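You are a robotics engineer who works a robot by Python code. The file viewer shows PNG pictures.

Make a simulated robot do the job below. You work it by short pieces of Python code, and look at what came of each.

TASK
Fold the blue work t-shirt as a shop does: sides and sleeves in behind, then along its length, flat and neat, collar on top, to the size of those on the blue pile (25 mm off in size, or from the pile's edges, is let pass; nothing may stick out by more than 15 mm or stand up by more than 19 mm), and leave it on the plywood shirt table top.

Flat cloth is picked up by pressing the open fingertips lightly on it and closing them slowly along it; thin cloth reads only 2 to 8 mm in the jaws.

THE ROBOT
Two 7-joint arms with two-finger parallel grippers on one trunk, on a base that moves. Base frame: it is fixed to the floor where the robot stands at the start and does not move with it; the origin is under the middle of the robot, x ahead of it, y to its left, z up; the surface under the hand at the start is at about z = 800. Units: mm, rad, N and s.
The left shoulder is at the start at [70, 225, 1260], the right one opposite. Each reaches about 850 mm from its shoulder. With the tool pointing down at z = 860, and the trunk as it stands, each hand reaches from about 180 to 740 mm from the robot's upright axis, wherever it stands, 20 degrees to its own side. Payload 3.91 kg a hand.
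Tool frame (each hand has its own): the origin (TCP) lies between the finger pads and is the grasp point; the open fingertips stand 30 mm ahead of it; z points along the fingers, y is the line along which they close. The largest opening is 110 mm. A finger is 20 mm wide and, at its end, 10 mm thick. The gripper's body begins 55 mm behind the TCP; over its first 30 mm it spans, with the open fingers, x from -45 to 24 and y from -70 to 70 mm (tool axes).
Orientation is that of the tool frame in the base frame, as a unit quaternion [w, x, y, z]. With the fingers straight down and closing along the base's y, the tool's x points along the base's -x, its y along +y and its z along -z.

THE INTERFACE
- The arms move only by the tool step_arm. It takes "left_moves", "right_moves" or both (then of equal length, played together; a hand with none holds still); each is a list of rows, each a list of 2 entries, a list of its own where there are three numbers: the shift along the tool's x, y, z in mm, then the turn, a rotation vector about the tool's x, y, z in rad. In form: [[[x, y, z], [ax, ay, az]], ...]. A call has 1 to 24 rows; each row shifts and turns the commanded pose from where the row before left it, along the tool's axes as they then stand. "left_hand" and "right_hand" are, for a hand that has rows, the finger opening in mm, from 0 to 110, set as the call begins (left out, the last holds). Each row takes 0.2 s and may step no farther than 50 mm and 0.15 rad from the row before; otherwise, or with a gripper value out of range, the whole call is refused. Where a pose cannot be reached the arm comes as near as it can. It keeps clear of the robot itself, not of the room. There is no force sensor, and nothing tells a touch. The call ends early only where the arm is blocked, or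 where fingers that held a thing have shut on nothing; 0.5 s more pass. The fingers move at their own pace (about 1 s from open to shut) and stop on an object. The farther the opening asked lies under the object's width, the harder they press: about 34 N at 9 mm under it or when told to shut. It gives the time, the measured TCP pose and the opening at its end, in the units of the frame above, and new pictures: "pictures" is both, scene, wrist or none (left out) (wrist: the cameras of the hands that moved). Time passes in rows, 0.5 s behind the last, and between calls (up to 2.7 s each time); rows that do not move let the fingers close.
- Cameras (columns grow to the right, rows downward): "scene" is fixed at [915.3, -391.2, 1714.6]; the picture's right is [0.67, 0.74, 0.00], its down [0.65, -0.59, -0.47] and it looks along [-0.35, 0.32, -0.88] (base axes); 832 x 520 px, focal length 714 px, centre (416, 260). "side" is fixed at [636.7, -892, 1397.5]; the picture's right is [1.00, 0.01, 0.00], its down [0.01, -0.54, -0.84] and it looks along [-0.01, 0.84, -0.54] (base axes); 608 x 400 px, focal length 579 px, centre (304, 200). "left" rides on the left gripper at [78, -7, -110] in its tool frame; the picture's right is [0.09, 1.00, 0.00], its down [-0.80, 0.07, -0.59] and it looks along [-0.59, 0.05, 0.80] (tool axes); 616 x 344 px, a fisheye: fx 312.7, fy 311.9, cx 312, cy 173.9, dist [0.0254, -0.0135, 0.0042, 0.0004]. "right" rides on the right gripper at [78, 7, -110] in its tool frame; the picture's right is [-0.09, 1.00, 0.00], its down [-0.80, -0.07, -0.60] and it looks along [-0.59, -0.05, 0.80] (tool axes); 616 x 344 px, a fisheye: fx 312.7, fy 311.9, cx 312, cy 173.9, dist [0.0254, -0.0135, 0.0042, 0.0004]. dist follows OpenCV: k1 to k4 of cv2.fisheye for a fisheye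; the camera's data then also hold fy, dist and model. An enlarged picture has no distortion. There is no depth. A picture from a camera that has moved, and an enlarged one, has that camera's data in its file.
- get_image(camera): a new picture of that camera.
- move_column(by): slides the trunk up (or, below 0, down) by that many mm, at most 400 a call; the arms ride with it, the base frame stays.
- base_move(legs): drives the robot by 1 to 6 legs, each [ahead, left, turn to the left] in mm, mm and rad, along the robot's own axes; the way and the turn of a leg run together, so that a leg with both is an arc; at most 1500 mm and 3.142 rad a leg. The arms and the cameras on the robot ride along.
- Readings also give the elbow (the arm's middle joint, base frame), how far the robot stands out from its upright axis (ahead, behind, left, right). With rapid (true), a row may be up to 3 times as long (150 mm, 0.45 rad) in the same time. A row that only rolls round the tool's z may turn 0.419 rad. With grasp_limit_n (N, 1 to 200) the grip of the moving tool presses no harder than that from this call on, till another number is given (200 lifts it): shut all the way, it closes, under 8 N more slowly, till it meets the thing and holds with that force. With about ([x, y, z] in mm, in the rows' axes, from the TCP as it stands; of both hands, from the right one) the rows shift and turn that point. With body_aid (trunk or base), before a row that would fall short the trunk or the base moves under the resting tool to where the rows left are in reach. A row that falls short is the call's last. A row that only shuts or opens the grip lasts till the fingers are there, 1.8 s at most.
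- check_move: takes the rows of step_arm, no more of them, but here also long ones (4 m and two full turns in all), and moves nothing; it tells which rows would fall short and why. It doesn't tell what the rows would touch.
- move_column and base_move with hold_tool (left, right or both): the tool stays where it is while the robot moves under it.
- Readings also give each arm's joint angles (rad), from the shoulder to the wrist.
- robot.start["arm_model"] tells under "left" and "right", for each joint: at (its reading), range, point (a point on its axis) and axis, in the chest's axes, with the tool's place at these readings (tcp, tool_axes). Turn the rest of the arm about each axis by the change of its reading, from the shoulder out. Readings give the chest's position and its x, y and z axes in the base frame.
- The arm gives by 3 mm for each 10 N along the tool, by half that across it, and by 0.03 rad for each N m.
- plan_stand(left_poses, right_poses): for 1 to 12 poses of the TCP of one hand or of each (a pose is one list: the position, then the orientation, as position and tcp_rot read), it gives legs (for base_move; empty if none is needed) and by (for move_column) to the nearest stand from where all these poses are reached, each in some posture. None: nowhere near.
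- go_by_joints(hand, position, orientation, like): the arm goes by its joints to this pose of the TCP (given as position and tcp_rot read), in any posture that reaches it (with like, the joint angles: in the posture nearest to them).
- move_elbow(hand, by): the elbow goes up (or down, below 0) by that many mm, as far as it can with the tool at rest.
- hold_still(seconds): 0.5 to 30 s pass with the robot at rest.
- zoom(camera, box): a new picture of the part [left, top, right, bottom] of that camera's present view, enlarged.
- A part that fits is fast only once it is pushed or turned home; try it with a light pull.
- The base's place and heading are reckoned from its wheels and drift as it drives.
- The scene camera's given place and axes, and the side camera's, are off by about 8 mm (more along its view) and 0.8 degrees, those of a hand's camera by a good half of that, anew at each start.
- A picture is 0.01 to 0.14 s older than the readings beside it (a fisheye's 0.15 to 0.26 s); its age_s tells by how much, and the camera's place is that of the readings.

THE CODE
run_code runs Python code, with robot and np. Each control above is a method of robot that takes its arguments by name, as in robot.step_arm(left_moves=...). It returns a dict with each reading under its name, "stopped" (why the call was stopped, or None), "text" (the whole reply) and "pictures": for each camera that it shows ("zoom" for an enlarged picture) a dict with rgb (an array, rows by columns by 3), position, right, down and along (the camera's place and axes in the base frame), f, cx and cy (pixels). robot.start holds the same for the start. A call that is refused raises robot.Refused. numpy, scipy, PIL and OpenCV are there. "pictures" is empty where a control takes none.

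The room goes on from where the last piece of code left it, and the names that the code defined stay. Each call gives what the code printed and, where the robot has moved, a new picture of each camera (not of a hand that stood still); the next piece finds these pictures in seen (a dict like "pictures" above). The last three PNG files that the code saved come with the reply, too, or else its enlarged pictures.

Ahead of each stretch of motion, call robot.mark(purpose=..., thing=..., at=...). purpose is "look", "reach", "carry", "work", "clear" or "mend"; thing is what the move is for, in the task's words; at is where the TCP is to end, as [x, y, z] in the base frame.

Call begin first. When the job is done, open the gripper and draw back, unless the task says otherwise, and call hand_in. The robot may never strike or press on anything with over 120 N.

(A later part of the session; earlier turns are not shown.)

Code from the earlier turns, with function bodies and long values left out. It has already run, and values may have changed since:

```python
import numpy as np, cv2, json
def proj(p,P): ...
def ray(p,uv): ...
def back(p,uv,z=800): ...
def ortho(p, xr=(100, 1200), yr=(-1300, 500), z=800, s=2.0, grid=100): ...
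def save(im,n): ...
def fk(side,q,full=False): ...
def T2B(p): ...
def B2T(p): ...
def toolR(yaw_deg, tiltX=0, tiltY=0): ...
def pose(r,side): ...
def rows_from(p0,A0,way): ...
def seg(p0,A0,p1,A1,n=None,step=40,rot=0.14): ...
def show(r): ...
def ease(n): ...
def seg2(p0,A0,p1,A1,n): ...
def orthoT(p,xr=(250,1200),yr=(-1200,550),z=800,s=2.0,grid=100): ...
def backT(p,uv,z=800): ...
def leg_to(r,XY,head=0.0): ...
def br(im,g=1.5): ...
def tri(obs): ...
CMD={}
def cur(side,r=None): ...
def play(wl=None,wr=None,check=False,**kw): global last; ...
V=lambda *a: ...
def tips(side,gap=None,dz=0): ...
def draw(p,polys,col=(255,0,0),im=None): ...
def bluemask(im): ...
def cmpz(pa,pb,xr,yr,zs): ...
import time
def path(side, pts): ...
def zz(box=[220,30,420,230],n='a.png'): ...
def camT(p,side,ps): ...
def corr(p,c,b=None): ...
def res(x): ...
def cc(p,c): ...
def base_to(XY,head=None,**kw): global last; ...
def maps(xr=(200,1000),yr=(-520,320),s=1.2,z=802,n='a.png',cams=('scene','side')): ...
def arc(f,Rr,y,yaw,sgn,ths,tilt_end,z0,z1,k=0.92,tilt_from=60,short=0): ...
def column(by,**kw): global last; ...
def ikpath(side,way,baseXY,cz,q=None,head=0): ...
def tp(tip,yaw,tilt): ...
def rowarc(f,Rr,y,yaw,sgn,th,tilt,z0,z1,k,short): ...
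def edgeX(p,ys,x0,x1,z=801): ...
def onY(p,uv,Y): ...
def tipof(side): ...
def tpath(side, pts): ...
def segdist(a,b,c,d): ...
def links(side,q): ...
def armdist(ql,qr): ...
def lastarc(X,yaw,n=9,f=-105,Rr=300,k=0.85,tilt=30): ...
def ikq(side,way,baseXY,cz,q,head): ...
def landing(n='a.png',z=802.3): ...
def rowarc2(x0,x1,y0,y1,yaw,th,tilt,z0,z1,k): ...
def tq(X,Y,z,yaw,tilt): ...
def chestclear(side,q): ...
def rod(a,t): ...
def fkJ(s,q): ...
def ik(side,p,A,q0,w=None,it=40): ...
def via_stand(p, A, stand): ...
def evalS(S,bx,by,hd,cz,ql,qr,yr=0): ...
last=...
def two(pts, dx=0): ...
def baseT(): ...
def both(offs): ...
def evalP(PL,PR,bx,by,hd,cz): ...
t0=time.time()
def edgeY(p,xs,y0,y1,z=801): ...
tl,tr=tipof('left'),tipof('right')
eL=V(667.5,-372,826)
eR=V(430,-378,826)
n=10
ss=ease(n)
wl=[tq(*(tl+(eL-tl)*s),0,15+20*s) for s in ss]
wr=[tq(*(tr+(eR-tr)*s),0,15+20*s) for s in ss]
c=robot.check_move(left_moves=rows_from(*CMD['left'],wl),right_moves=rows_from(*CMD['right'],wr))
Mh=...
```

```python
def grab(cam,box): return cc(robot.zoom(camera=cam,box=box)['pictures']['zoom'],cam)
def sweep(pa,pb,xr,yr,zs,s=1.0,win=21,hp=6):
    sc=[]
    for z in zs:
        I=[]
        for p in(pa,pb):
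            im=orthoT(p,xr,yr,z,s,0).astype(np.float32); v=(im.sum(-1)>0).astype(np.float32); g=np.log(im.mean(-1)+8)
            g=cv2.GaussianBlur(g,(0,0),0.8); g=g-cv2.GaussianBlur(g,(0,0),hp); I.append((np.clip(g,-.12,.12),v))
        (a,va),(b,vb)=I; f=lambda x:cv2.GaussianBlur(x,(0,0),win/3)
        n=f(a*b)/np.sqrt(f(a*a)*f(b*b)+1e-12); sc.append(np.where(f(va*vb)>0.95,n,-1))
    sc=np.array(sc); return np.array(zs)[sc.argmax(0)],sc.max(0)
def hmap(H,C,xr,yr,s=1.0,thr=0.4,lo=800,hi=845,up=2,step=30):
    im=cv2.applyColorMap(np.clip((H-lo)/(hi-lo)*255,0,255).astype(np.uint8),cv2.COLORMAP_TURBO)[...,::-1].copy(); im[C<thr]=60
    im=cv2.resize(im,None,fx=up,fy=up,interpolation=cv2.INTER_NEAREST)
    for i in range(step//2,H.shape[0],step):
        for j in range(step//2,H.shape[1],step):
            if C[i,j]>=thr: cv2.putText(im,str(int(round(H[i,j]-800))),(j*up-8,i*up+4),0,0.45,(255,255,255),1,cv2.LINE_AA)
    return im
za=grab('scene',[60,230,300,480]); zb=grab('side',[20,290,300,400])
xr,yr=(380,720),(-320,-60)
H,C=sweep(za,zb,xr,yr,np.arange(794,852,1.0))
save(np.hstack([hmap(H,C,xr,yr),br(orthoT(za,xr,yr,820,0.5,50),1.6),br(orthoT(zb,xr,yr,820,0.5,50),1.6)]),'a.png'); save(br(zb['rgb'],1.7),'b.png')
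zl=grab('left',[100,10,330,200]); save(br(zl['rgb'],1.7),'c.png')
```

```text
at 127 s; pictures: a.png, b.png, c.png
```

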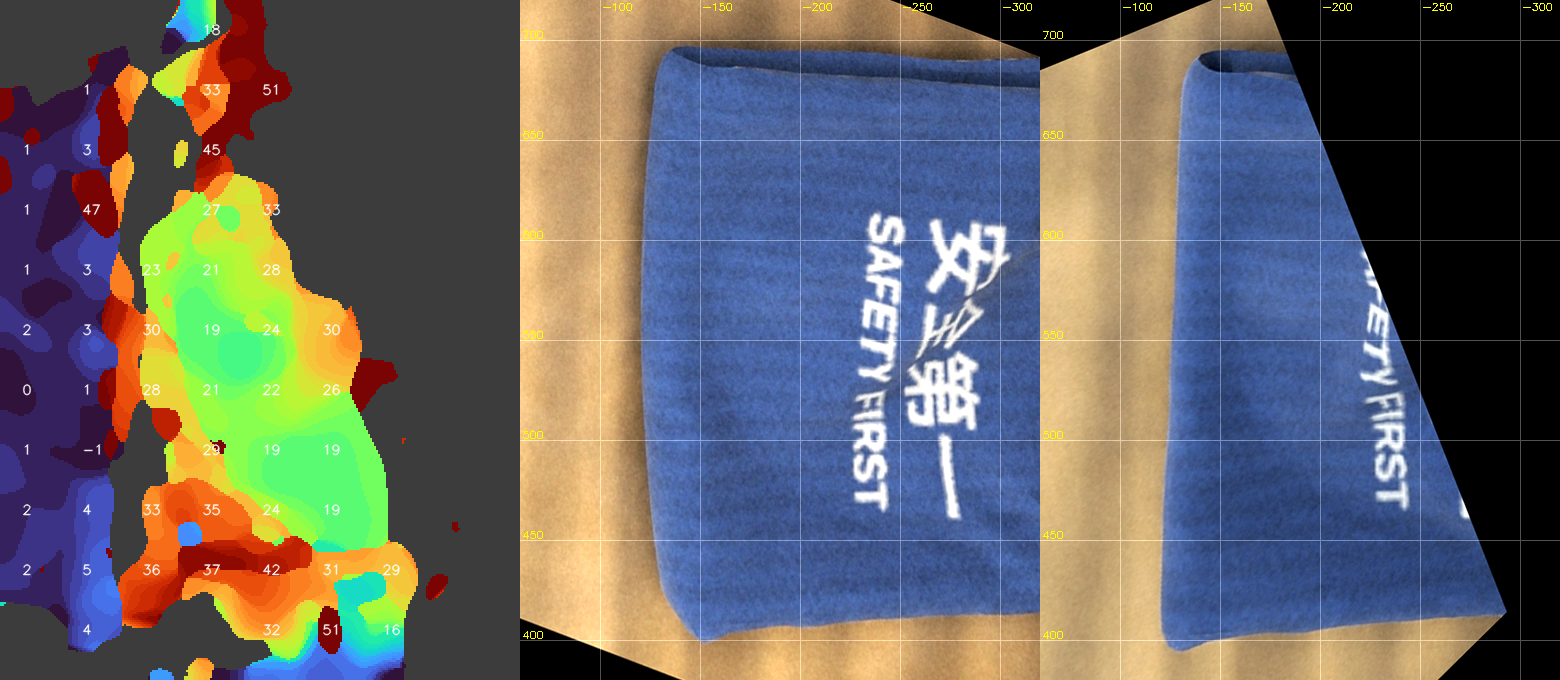

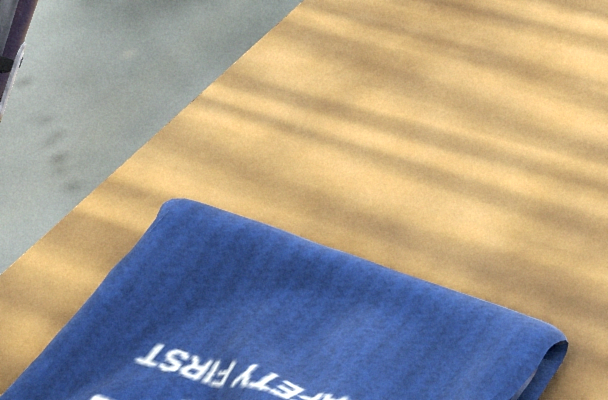

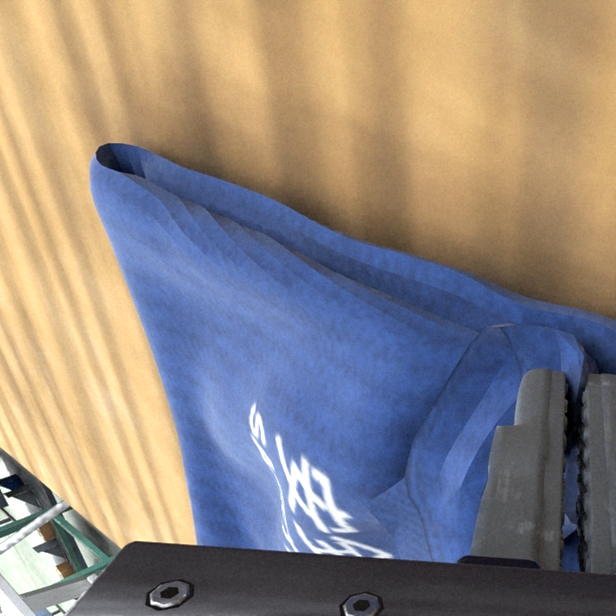

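```python
wl=[tq(668,-378,826,0,35),tq(669,-384,825,0,35)]; wr=[tq(430,-384,826,0,35),tq(431,-389,825,0,35)]
r=play(wl,wr)
REL=[(0,825,35),(-3,824.5,28),(-8,823.5,21),(-15,822.5,14),(-24,821,7),(-35,819,0),(-48,817,0),(-62,815.5,0),(-76,815,0),(-88,818,0),(-95,838,0),(-95,868,0)]
wl=[tq(669,-384+d,z,0,t) for d,z,t in REL]; wr=[tq(431,-389+d,z,0,t) for d,z,t in REL]
c=robot.check_move(left_moves=rows_from(*CMD['left'],wl),right_moves=rows_from(*CMD['right'],wr)); print(c['text'])
def look(z=812):
    Mh={c:cc(robot.get_image(camera=c)['pictures'][c],c) for c in('left','right','scene','side')}
    save(np.hstack([br(orthoT(Mh[c],(330,760),(-530,-50),z,1.0,50),1.5) for c in('left','right','scene')]),'b.png'); return Mh
if 'every row' in c['text']:
    robot.mark(purpose='clear',thing='shoulders of the blue work t-shirt',at=T2B(wl[-1][0]).tolist())
    r=play(wl,wr,left_hand=22,right_hand=22)
    Mh=look()
    zz(box=[80,0,360,220])
    zc=grab('scene',[0,230,340,520]); save(br(zc['rgb'],1.7),'c.png')
```

```text
t 128.2 stopped None
left T [ 668.4 -402.7  849.7] yaw 0.0 z [ 0.001  0.578 -0.816] gap 3.6 q [1.714, -0.077, -2.478, 1.155, -1.436, 0.56, -0.019] elb [ 581. -329. 1238.]
right T [ 431.2 -406.8  849.4] yaw -0.1 z [ 0.004  0.575 -0.818] gap 3.6 q [1.415, 0.506, -1.923, 2.039, -0.744, 0.051, -0.665] elb [ 278. -783. 1162.]
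base T [ 166.5 -306.5] head -30.56 chest z 1211.0 stands [610.0, 260.0, 290.0, 420.0]
left meas-cmd [-0.6 -1.5  0.1] [ 0.31 -0.11  0.04]
right meas-cmd [ 0.2 -0.6 -0.2] [ 0.11 -0.22 -0.11]
every row is in reach
t 136.8 stopped None
left T [ 668.1 -479.5  897.9] yaw -0.1 z [ 0.001  0.004 -1.   ] gap 21.6 q [1.813, 0.367, -2.087, 1.534, -1.154, 0.236, 0.12] elb [ 630. -212. 1271.]
right T [ 430.4 -484.2  898. ] yaw 0.0 z [-0.002 -0.    -1.   ] gap 22.4 q [1.737, 0.269, -1.892, 2.119, -1.253, -0.009, -0.279] elb [ 334. -737. 1254.]
base T [ 166.5 -306.5] head -30.56 chest z 1211.6 stands [610.0, 260.0, 400.0, 360.0]
left meas-cmd [-0.9 -0.5 -0.1] [ 0.25 -0.07 -0.08]
right meas-cmd [-0.6 -0.2 -0. ] [-0.02  0.11  0.03]
at 137 s; pictures: scene, right, left, side, b.png, a.png, c.png
```

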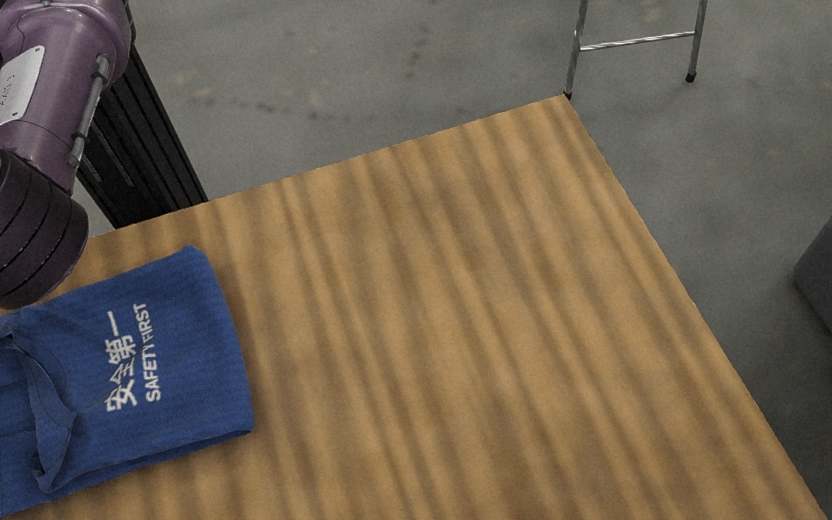

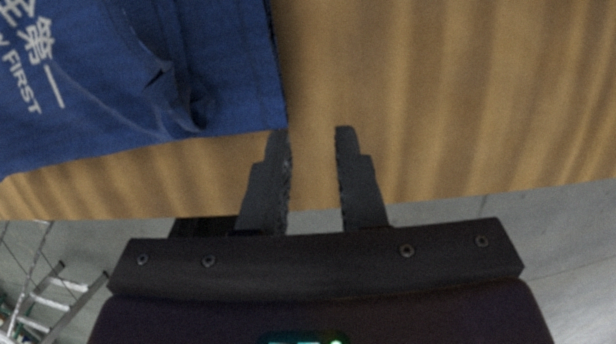

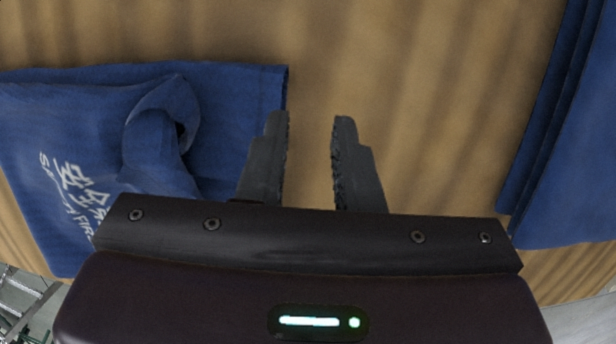

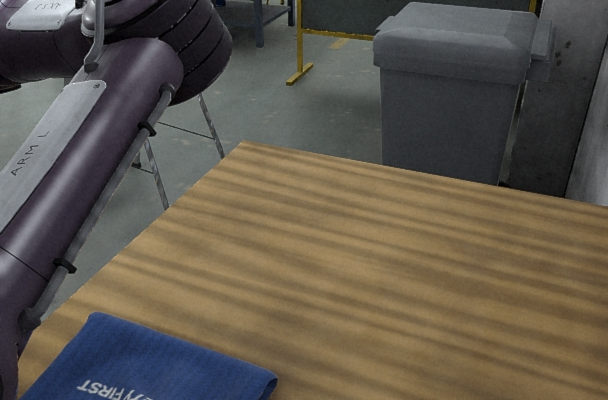

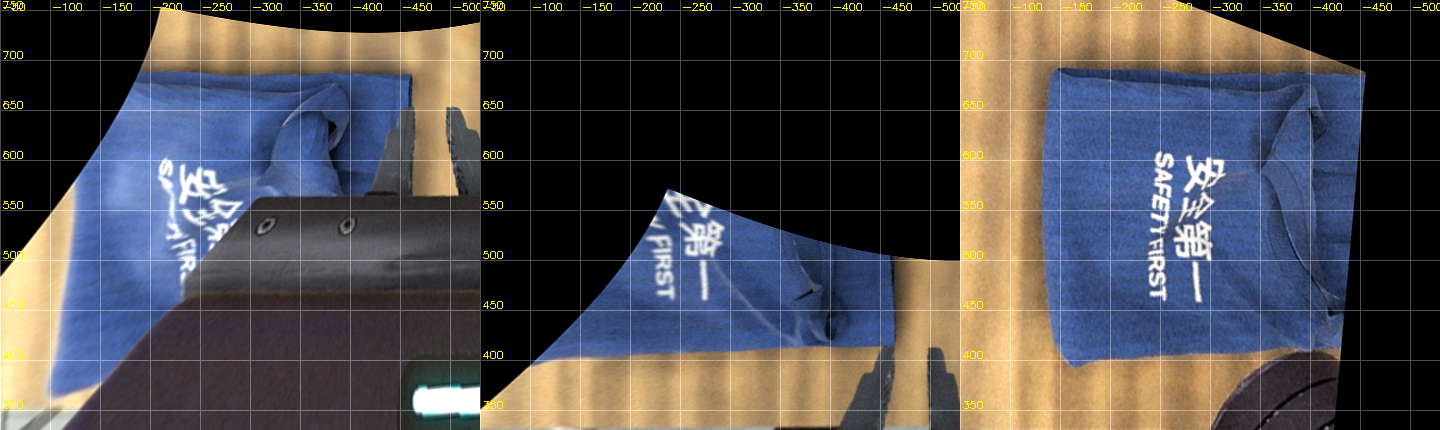

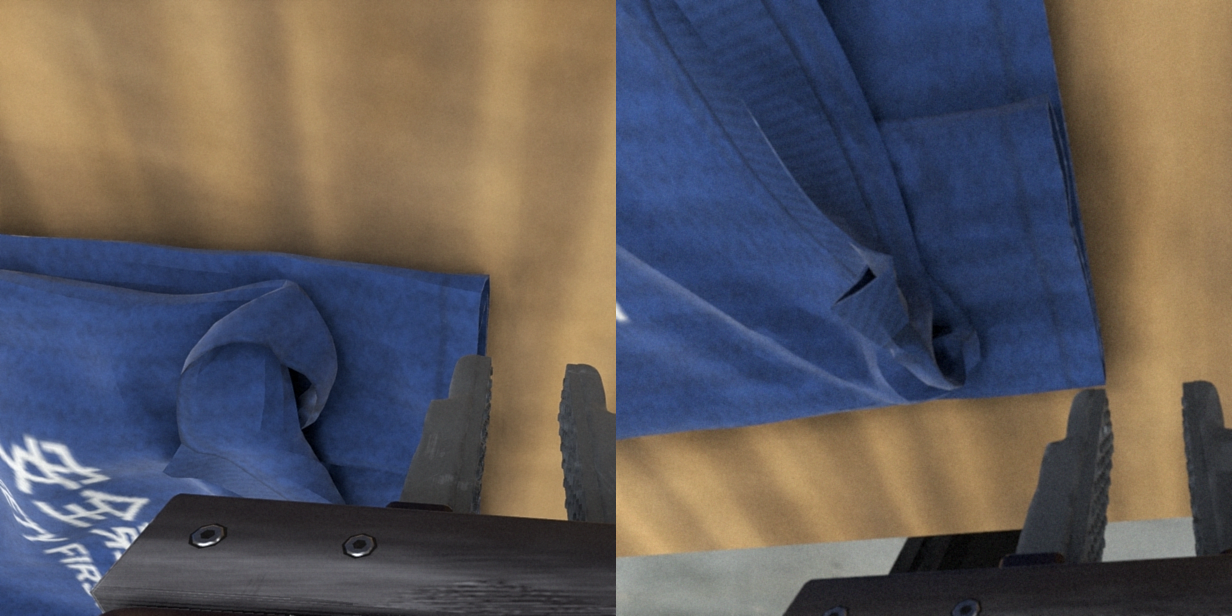

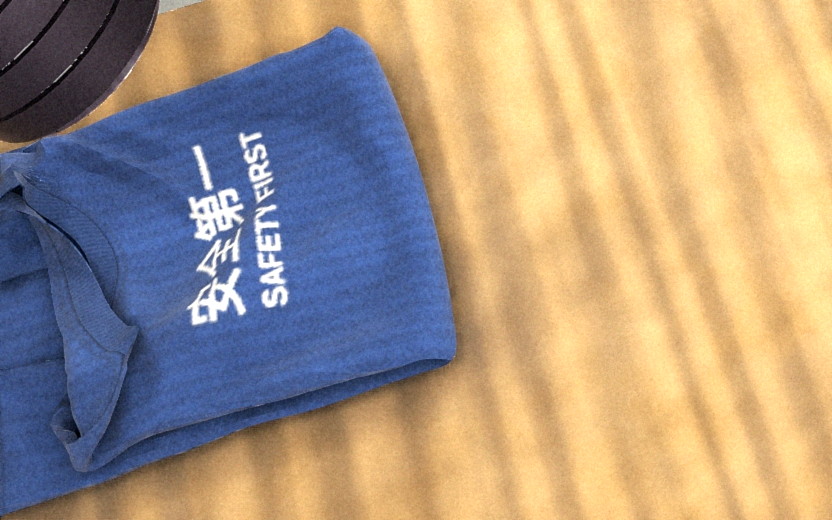

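```python
ZA,ZB=zz(box=[80,0,360,220]); ZA=cc(ZA,'left'); ZB=cc(ZB,'right')
zc2=grab('scene',[0,280,120,400]); zc3=grab('scene',[0,390,120,510]); save(br(np.hstack([zc2['rgb'],zc3['rgb']]),1.7),'c.png')
print('far tip',tri([(ZA,(163,473)),(zc,(137,328))]))
print('far corner',tri([(ZA,(291,281)),(zc,(82,470))]))
print('far shoulder seam',tri([(ZA,(183,372)),(zc,(112,405))]))
xr,yr=(380,720),(-470,-200)
H,C=sweep(zc,Mh['left'],xr,yr,np.arange(794,880,1.0),hp=8,win=25); H2,C2=sweep(zc,Mh['right'],xr,yr,np.arange(794,880,1.0),hp=8,win=25)
save(np.hstack([hmap(H,C,xr,yr,hi=870),hmap(H2,C2,xr,yr,hi=870)]),'b.png')
```

```text
far tip (array([ 606.3, -337. ,  849.2]), array([0.7, 0.7]))
far corner (array([ 681.8, -392.8,  828.1]), array([0.5, 0.5]))
far shoulder seam (array([ 654.1, -359.6,  850.7]), array([0.6, 0.6]))
at 137 s; pictures: a.png, c.png, b.png
```

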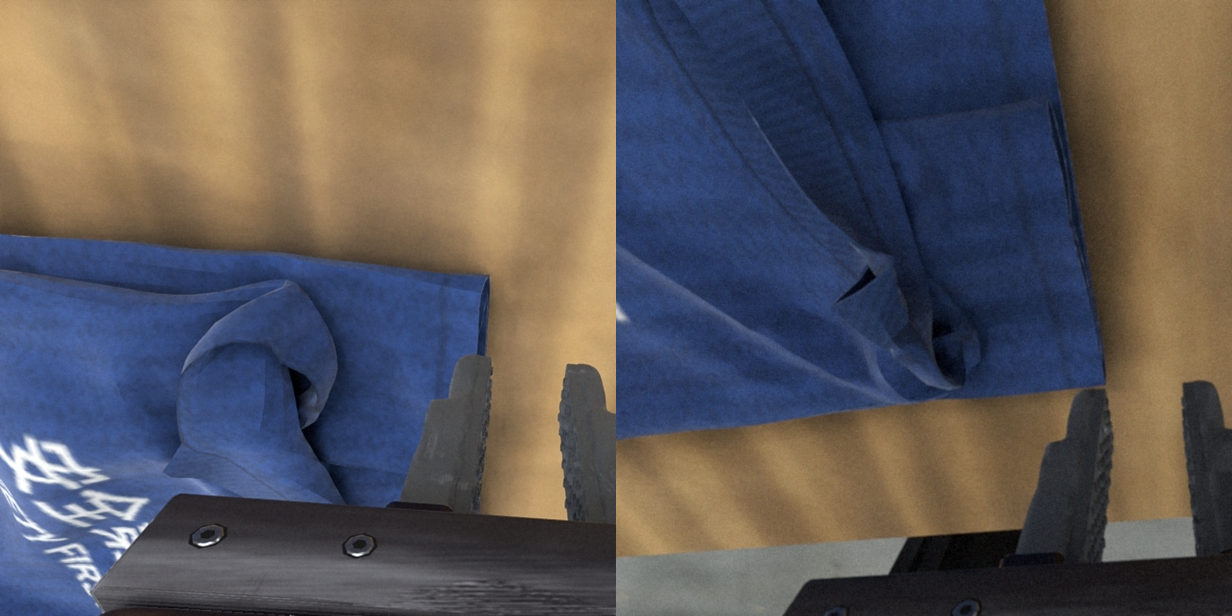

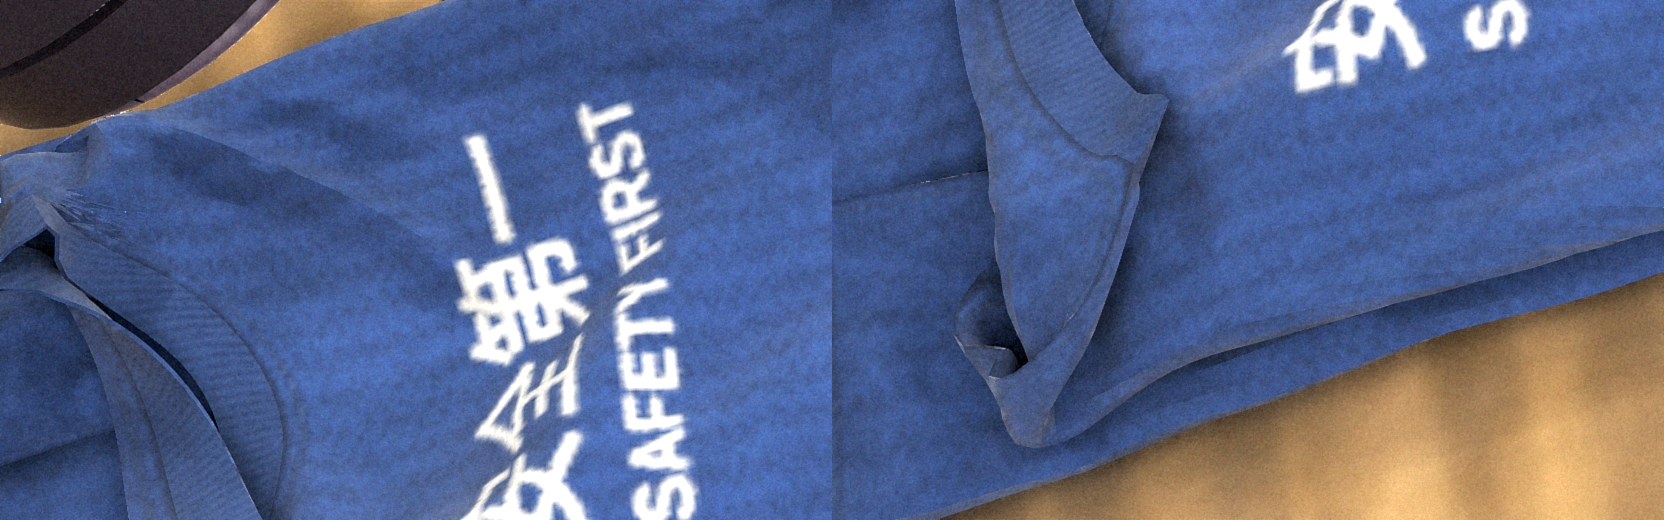

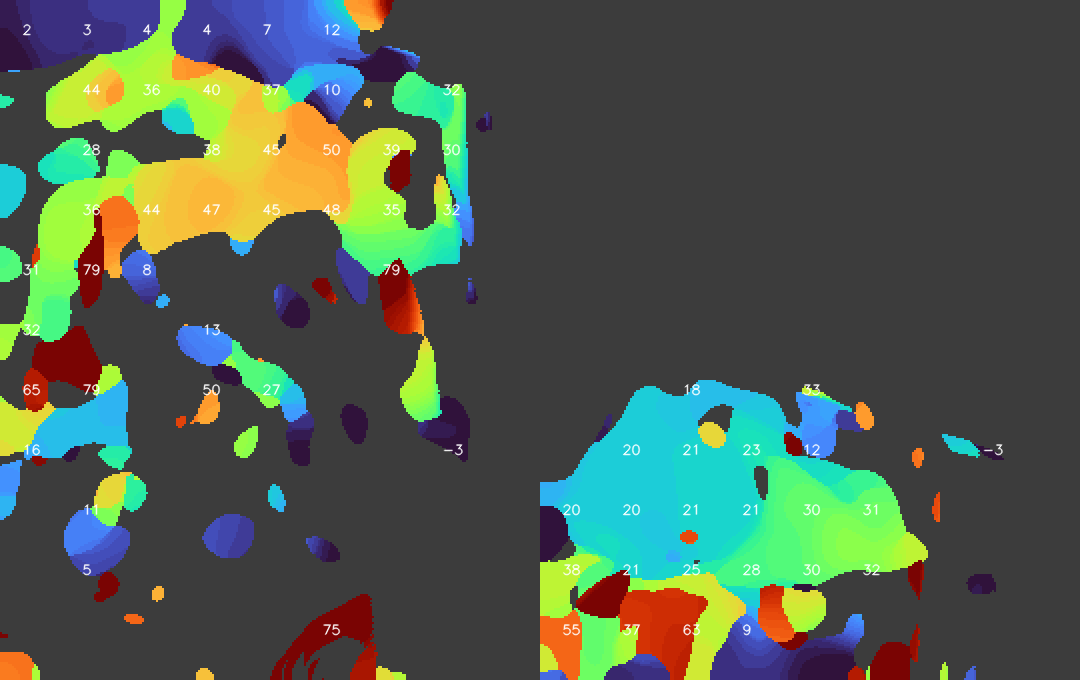

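```python
def tqs(side,pts):
    p,A=CMD[side]; w=[]
    for X,Y,z,yaw,n in pts:
        p1,A1=tq(X,Y,z,yaw,0); w+=seg(p,A,p1,A1,n); p,A=p1,A1
    return w
for yr_ in(90,-90):
    wl=tqs('left',[(662,-450,892,16,2),(638,-275,885,82,8),(636,-258,862,90,1),(636,-258,830,90,2),(636,-258,814,90,2)])
    wr=tqs('right',[(434,-465,895,yr_*.18,2),(452,-350,895,yr_*.91,8),(454,-338,885,yr_,1),(454,-338,885,yr_,4)])
    c=robot.check_move(left_moves=rows_from(*CMD['left'],wl),right_moves=rows_from(*CMD['right'],wr)); print(yr_,c['text'])
    if 'every row' in c['text']: break
```

```text
90 every row is in reach
at 137 s; pictures: scene, side
```

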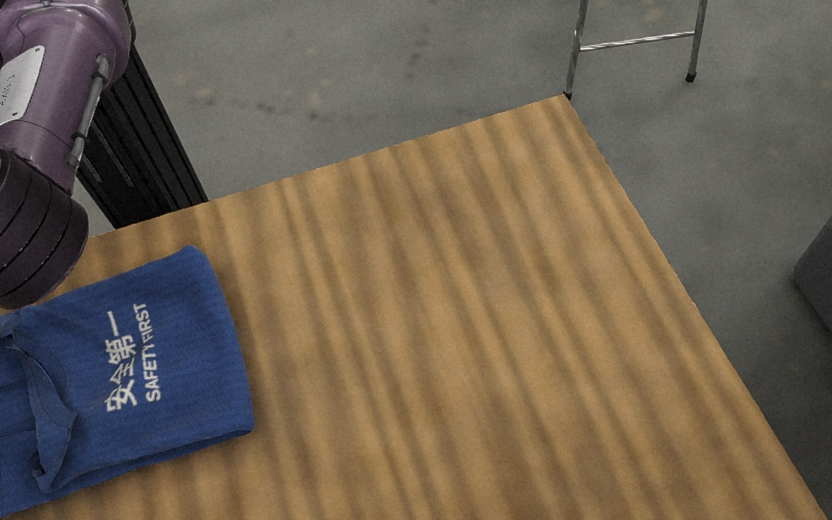

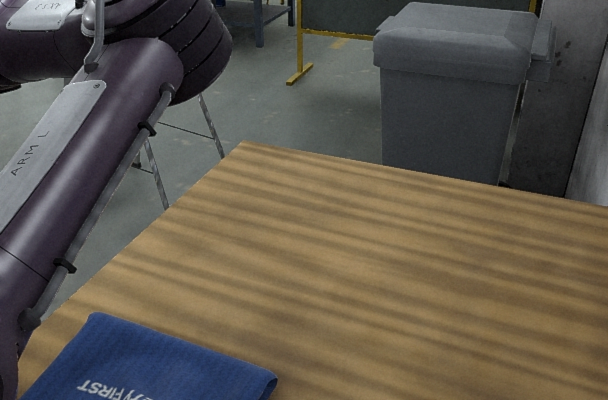

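```python
robot.mark(purpose='work',thing='pat the folded blue work t-shirt flat',at=T2B([636,-258,845]).tolist())
r=play(wl,wr,left_hand=44,right_hand=36)
Mh=look(818)
zz(box=[170,10,450,230])
```

```text
t 140.9 stopped None
left T [ 635.6 -258.3  844.9] yaw 89.8 z [-0.001 -0.002 -1.   ] gap 43.6 q [1.74, 1.115, -2.14, 2.07, -1.164, -0.133, 1.438] elb [ 602.    2. 1225.]
right T [ 453.3 -338.7  915.1] yaw 90.0 z [-0.002  0.001 -1.   ] gap 36.4 q [1.934, -0.255, -1.881, 1.881, -1.084, 0.213, -1.539] elb [ 394. -592. 1306.]
base T [ 166.6 -306.6] head -30.56 chest z 1210.4 stands [440.0, 260.0, 560.0, 290.0]
left meas-cmd [-0.4 -0.3  0.9] [-0.09  0.06 -0.16]
right meas-cmd [-0.7 -0.7  0.1] [0.06 0.09 0.  ]
at 141 s; pictures: scene, right, left, side, b.png, a.png
```

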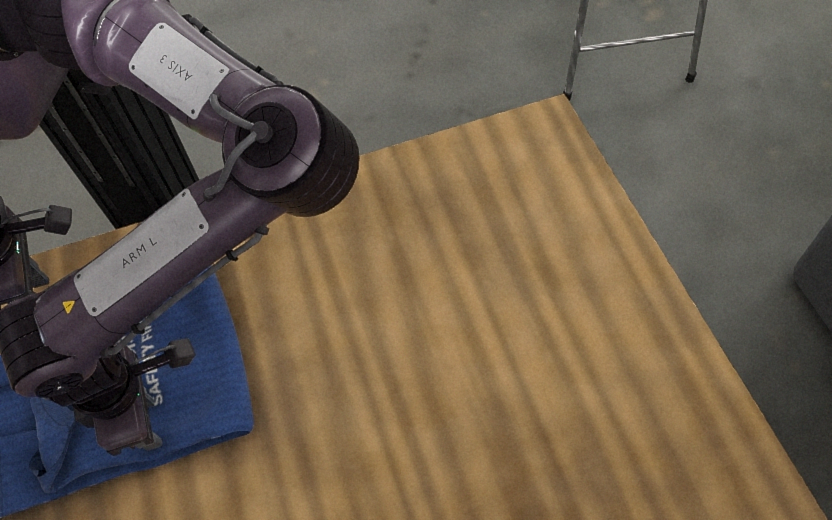

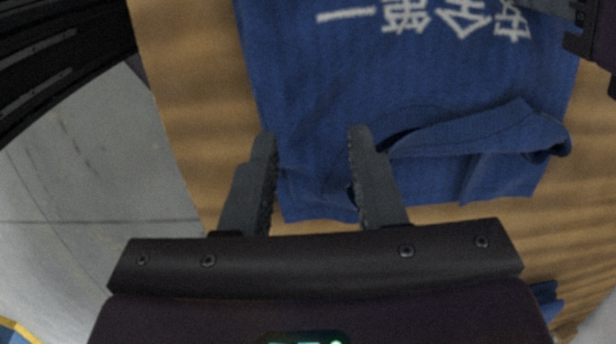

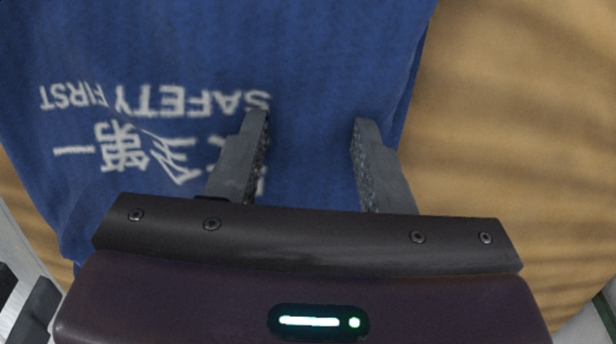

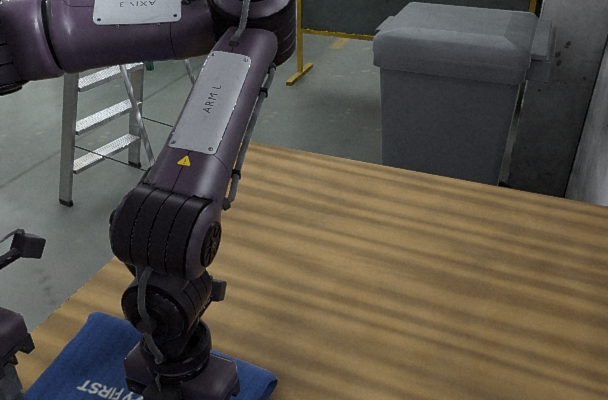

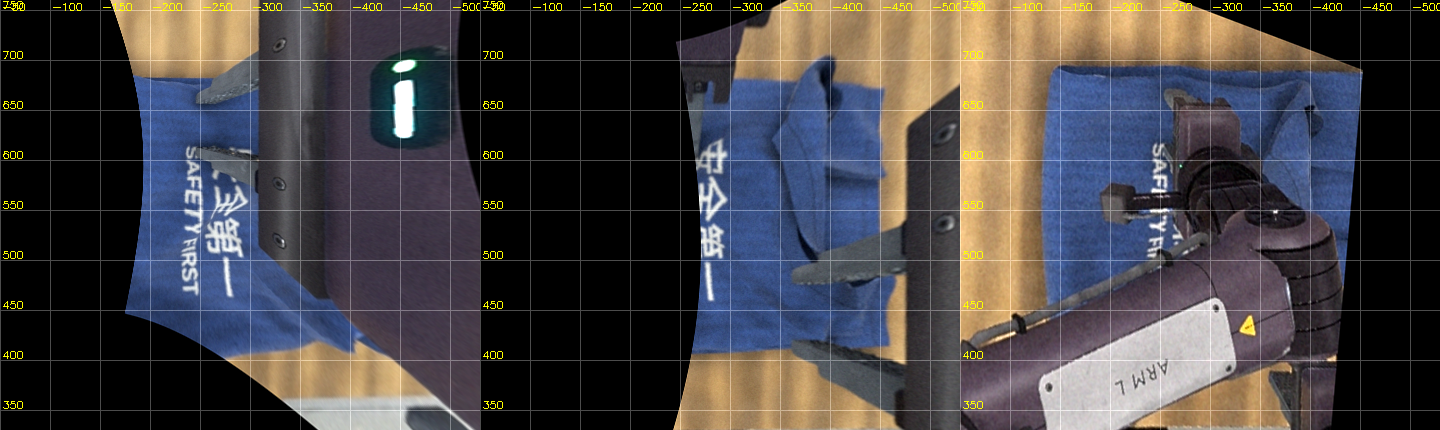

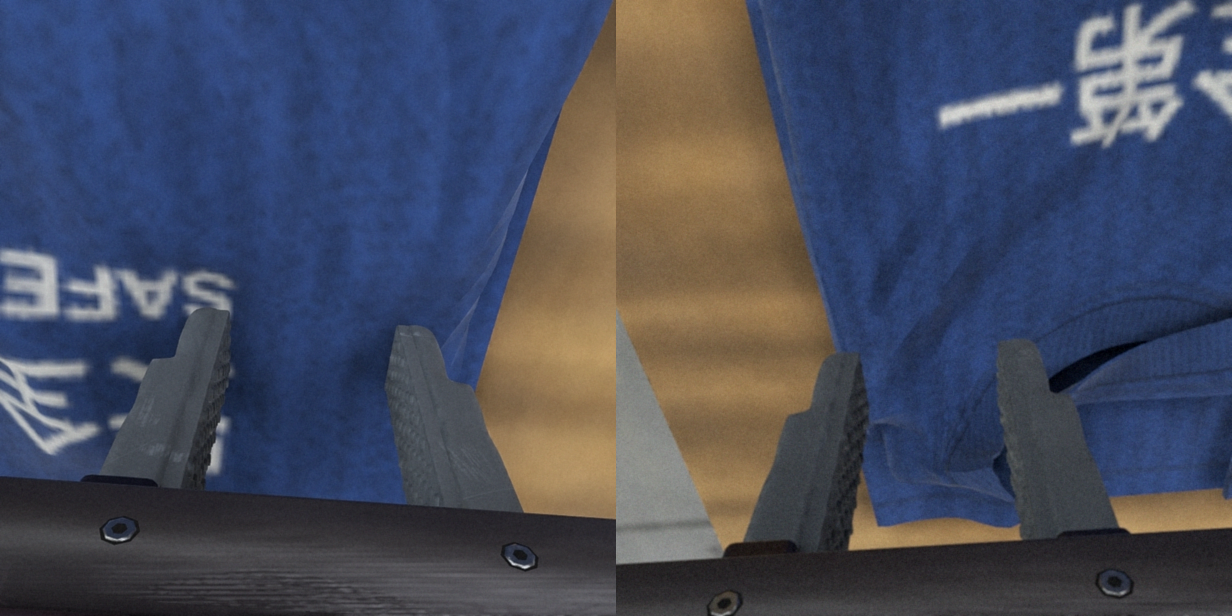

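```python
wr=tqs('right',[(452,-338,845,90,2),(452,-345,832,90,1),(452,-385,824,90,3),(452,-415,818.5,90,3),(452,-445,814,90,3),(452,-480,812,90,3),(452,-505,812,90,2),(452,-515,835,90,1),(452,-515,865,90,1)])
c=robot.check_move(right_moves=rows_from(*CMD['right'],wr)); print(c['text'])
if 'every row' in c['text']:
    robot.mark(purpose='work',thing='lay the collar of the blue work t-shirt flat',at=T2B(wr[-1][0]).tolist())
    r=play(None,wr)
    Mh=look(815)
    zc=grab('scene',[0,280,200,520]); save(br(zc['rgb'],1.7),'c.png')
    za=grab('left',[0,120,200,344]); zb=grab('right',[200,0,616,130]); save(br(np.hstack([za['rgb'],zb['rgb']]),1.8),'a.png')
```

```text
every row is in reach
t 145.2 stopped None
left T [ 635.9 -258.4  845.2] yaw 89.8 z [-0.001 -0.002 -1.   ] gap 43.6 q [1.742, 1.119, -2.14, 2.07, -1.166, -0.131, 1.435] elb [ 601.    3. 1225.]
right T [ 451.6 -515.6  894.6] yaw 90.0 z [-0.003 -0.001 -1.   ] gap 35.6 q [2.03, 0.197, -2.199, 2.089, -0.904, 0.15, -1.876] elb [ 326. -711. 1331.]
base T [ 166.5 -306.5] head -30.56 chest z 1210.0 stands [440.0, 260.0, 560.0, 340.0]
left meas-cmd [-0.1 -0.4  1.2] [-0.09  0.06 -0.16]
right meas-cmd [-0.4 -0.6 -0.4] [-0.03  0.16  0.  ]
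at 145 s; pictures: scene, right, side, b.png, c.png, a.png
```

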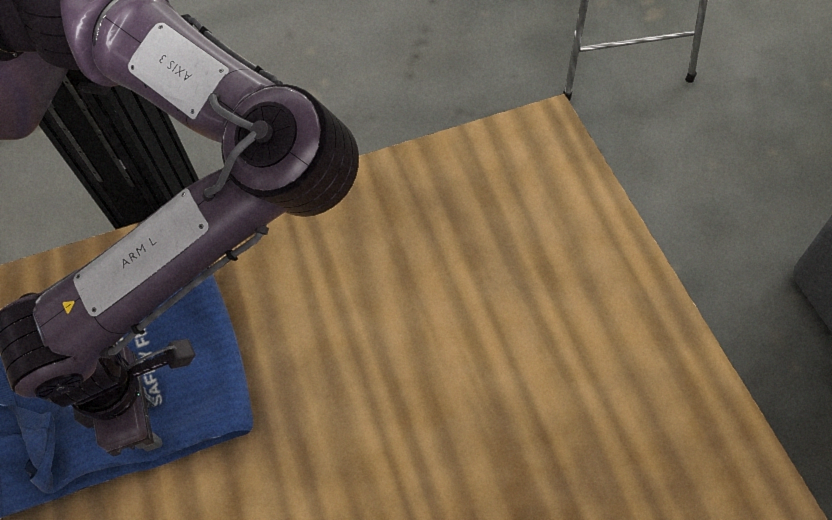

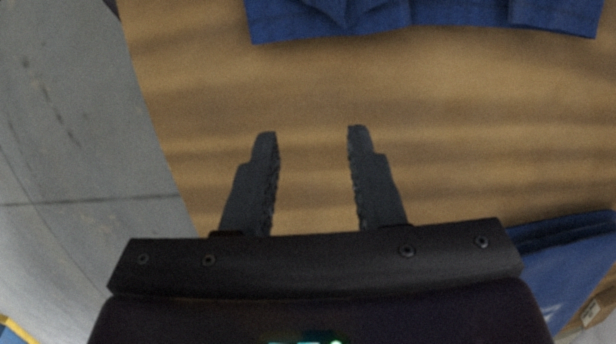

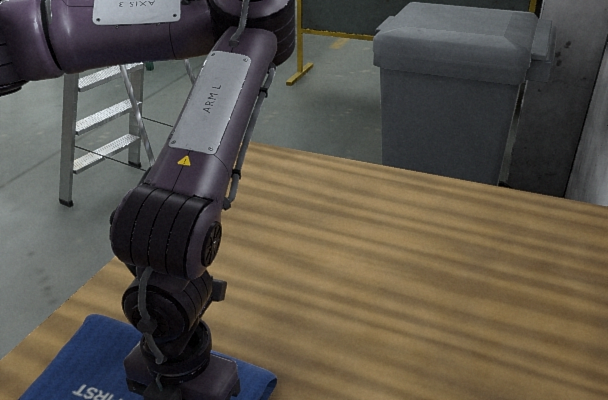

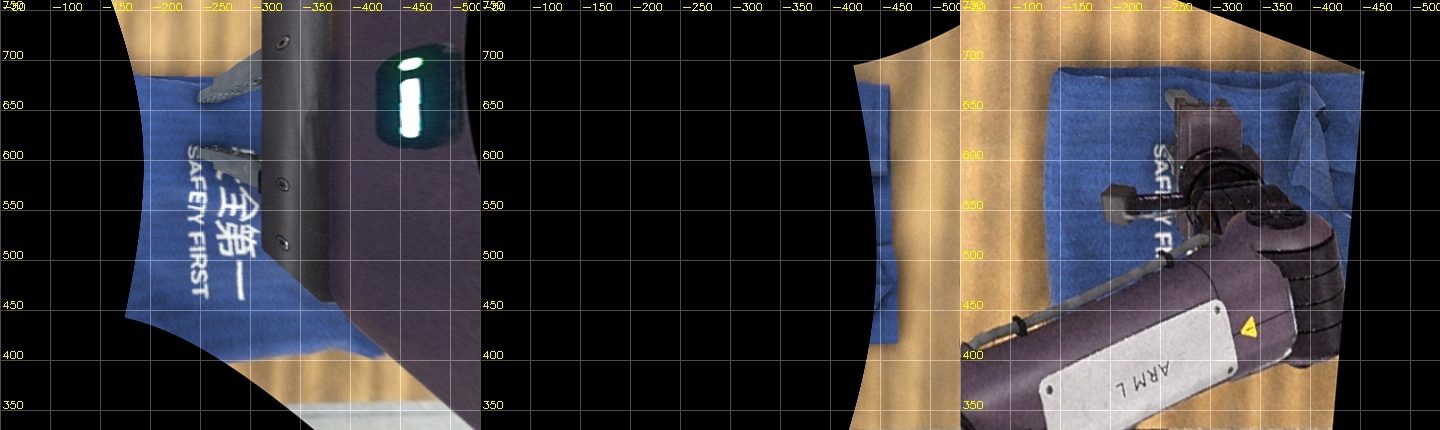

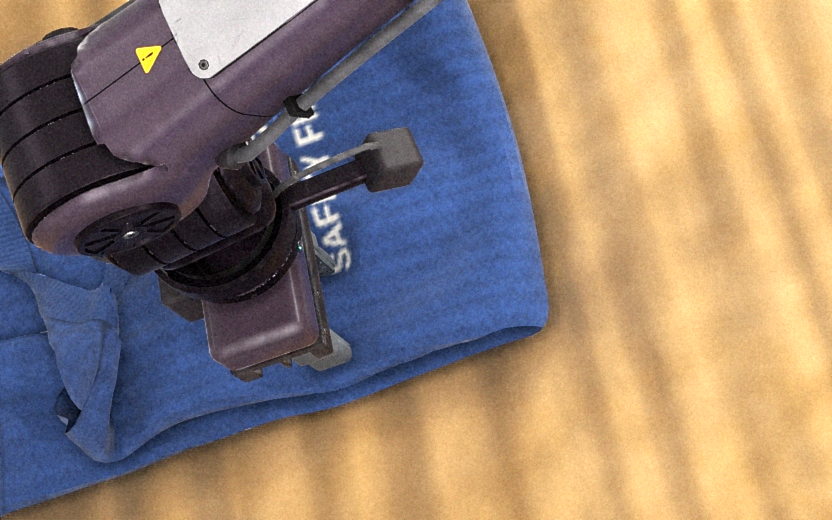

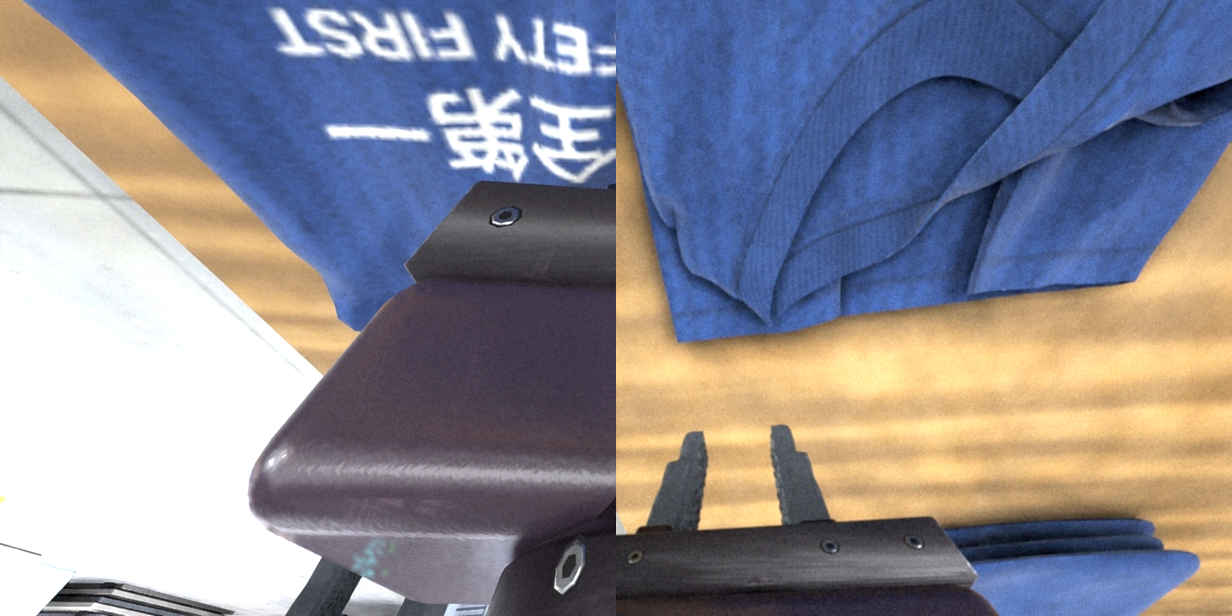

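```python
wl=tqs('left',[(636,-260,840,90,1),(638,-290,868,90,2),(640,-318,872,90,1)])
robot.mark(purpose='work',thing='lay the collar of the blue work t-shirt flat',at=T2B(wl[-1][0]).tolist())
r=play(wl,None)
zl=grab('left',[100,0,500,200]); zr=grab('right',[250,0,616,120]); zs=grab('scene',[0,280,300,520])
save(br(np.hstack([zl['rgb'],zr['rgb']]),1.8),'a.png'); save(br(zs['rgb'],1.7),'c.png')
xr,yr=(380,720),(-490,-110)
H,C=sweep(zl,zr,xr,yr,np.arange(794,870,1.0),hp=8,win=25); H2,C2=sweep(zs,zl,xr,yr,np.arange(794,870,1.0),hp=8,win=25)
save(np.hstack([hmap(H,C,xr,yr,hi=860,thr=.5),hmap(H2,C2,xr,yr,hi=860,thr=.5)]),'b.png')
```

```text
t 146.6 stopped None
left T [ 639.7 -318.4  901.4] yaw 90.0 z [-0.001  0.003 -1.   ] gap 43.6 q [1.819, 0.942, -2.028, 2.044, -1.279, 0.01, 1.6] elb [ 622.  -44. 1250.]
right T [ 452.  -516.5  894. ] yaw 90.0 z [-0.003  0.002 -1.   ] gap 35.6 q [2.025, 0.195, -2.201, 2.087, -0.902, 0.145, -1.876] elb [ 327. -711. 1332.]
base T [ 166.6 -306.6] head -30.56 chest z 1212.0 stands [470.0, 260.0, 530.0, 340.0]
left meas-cmd [-0.3 -0.4 -0.6] [0.16 0.03 0.  ]
right meas-cmd [ 0.  -1.5 -1. ] [0.13 0.19 0.  ]
at 147 s; pictures: scene, left, side, a.png, c.png, b.png
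```

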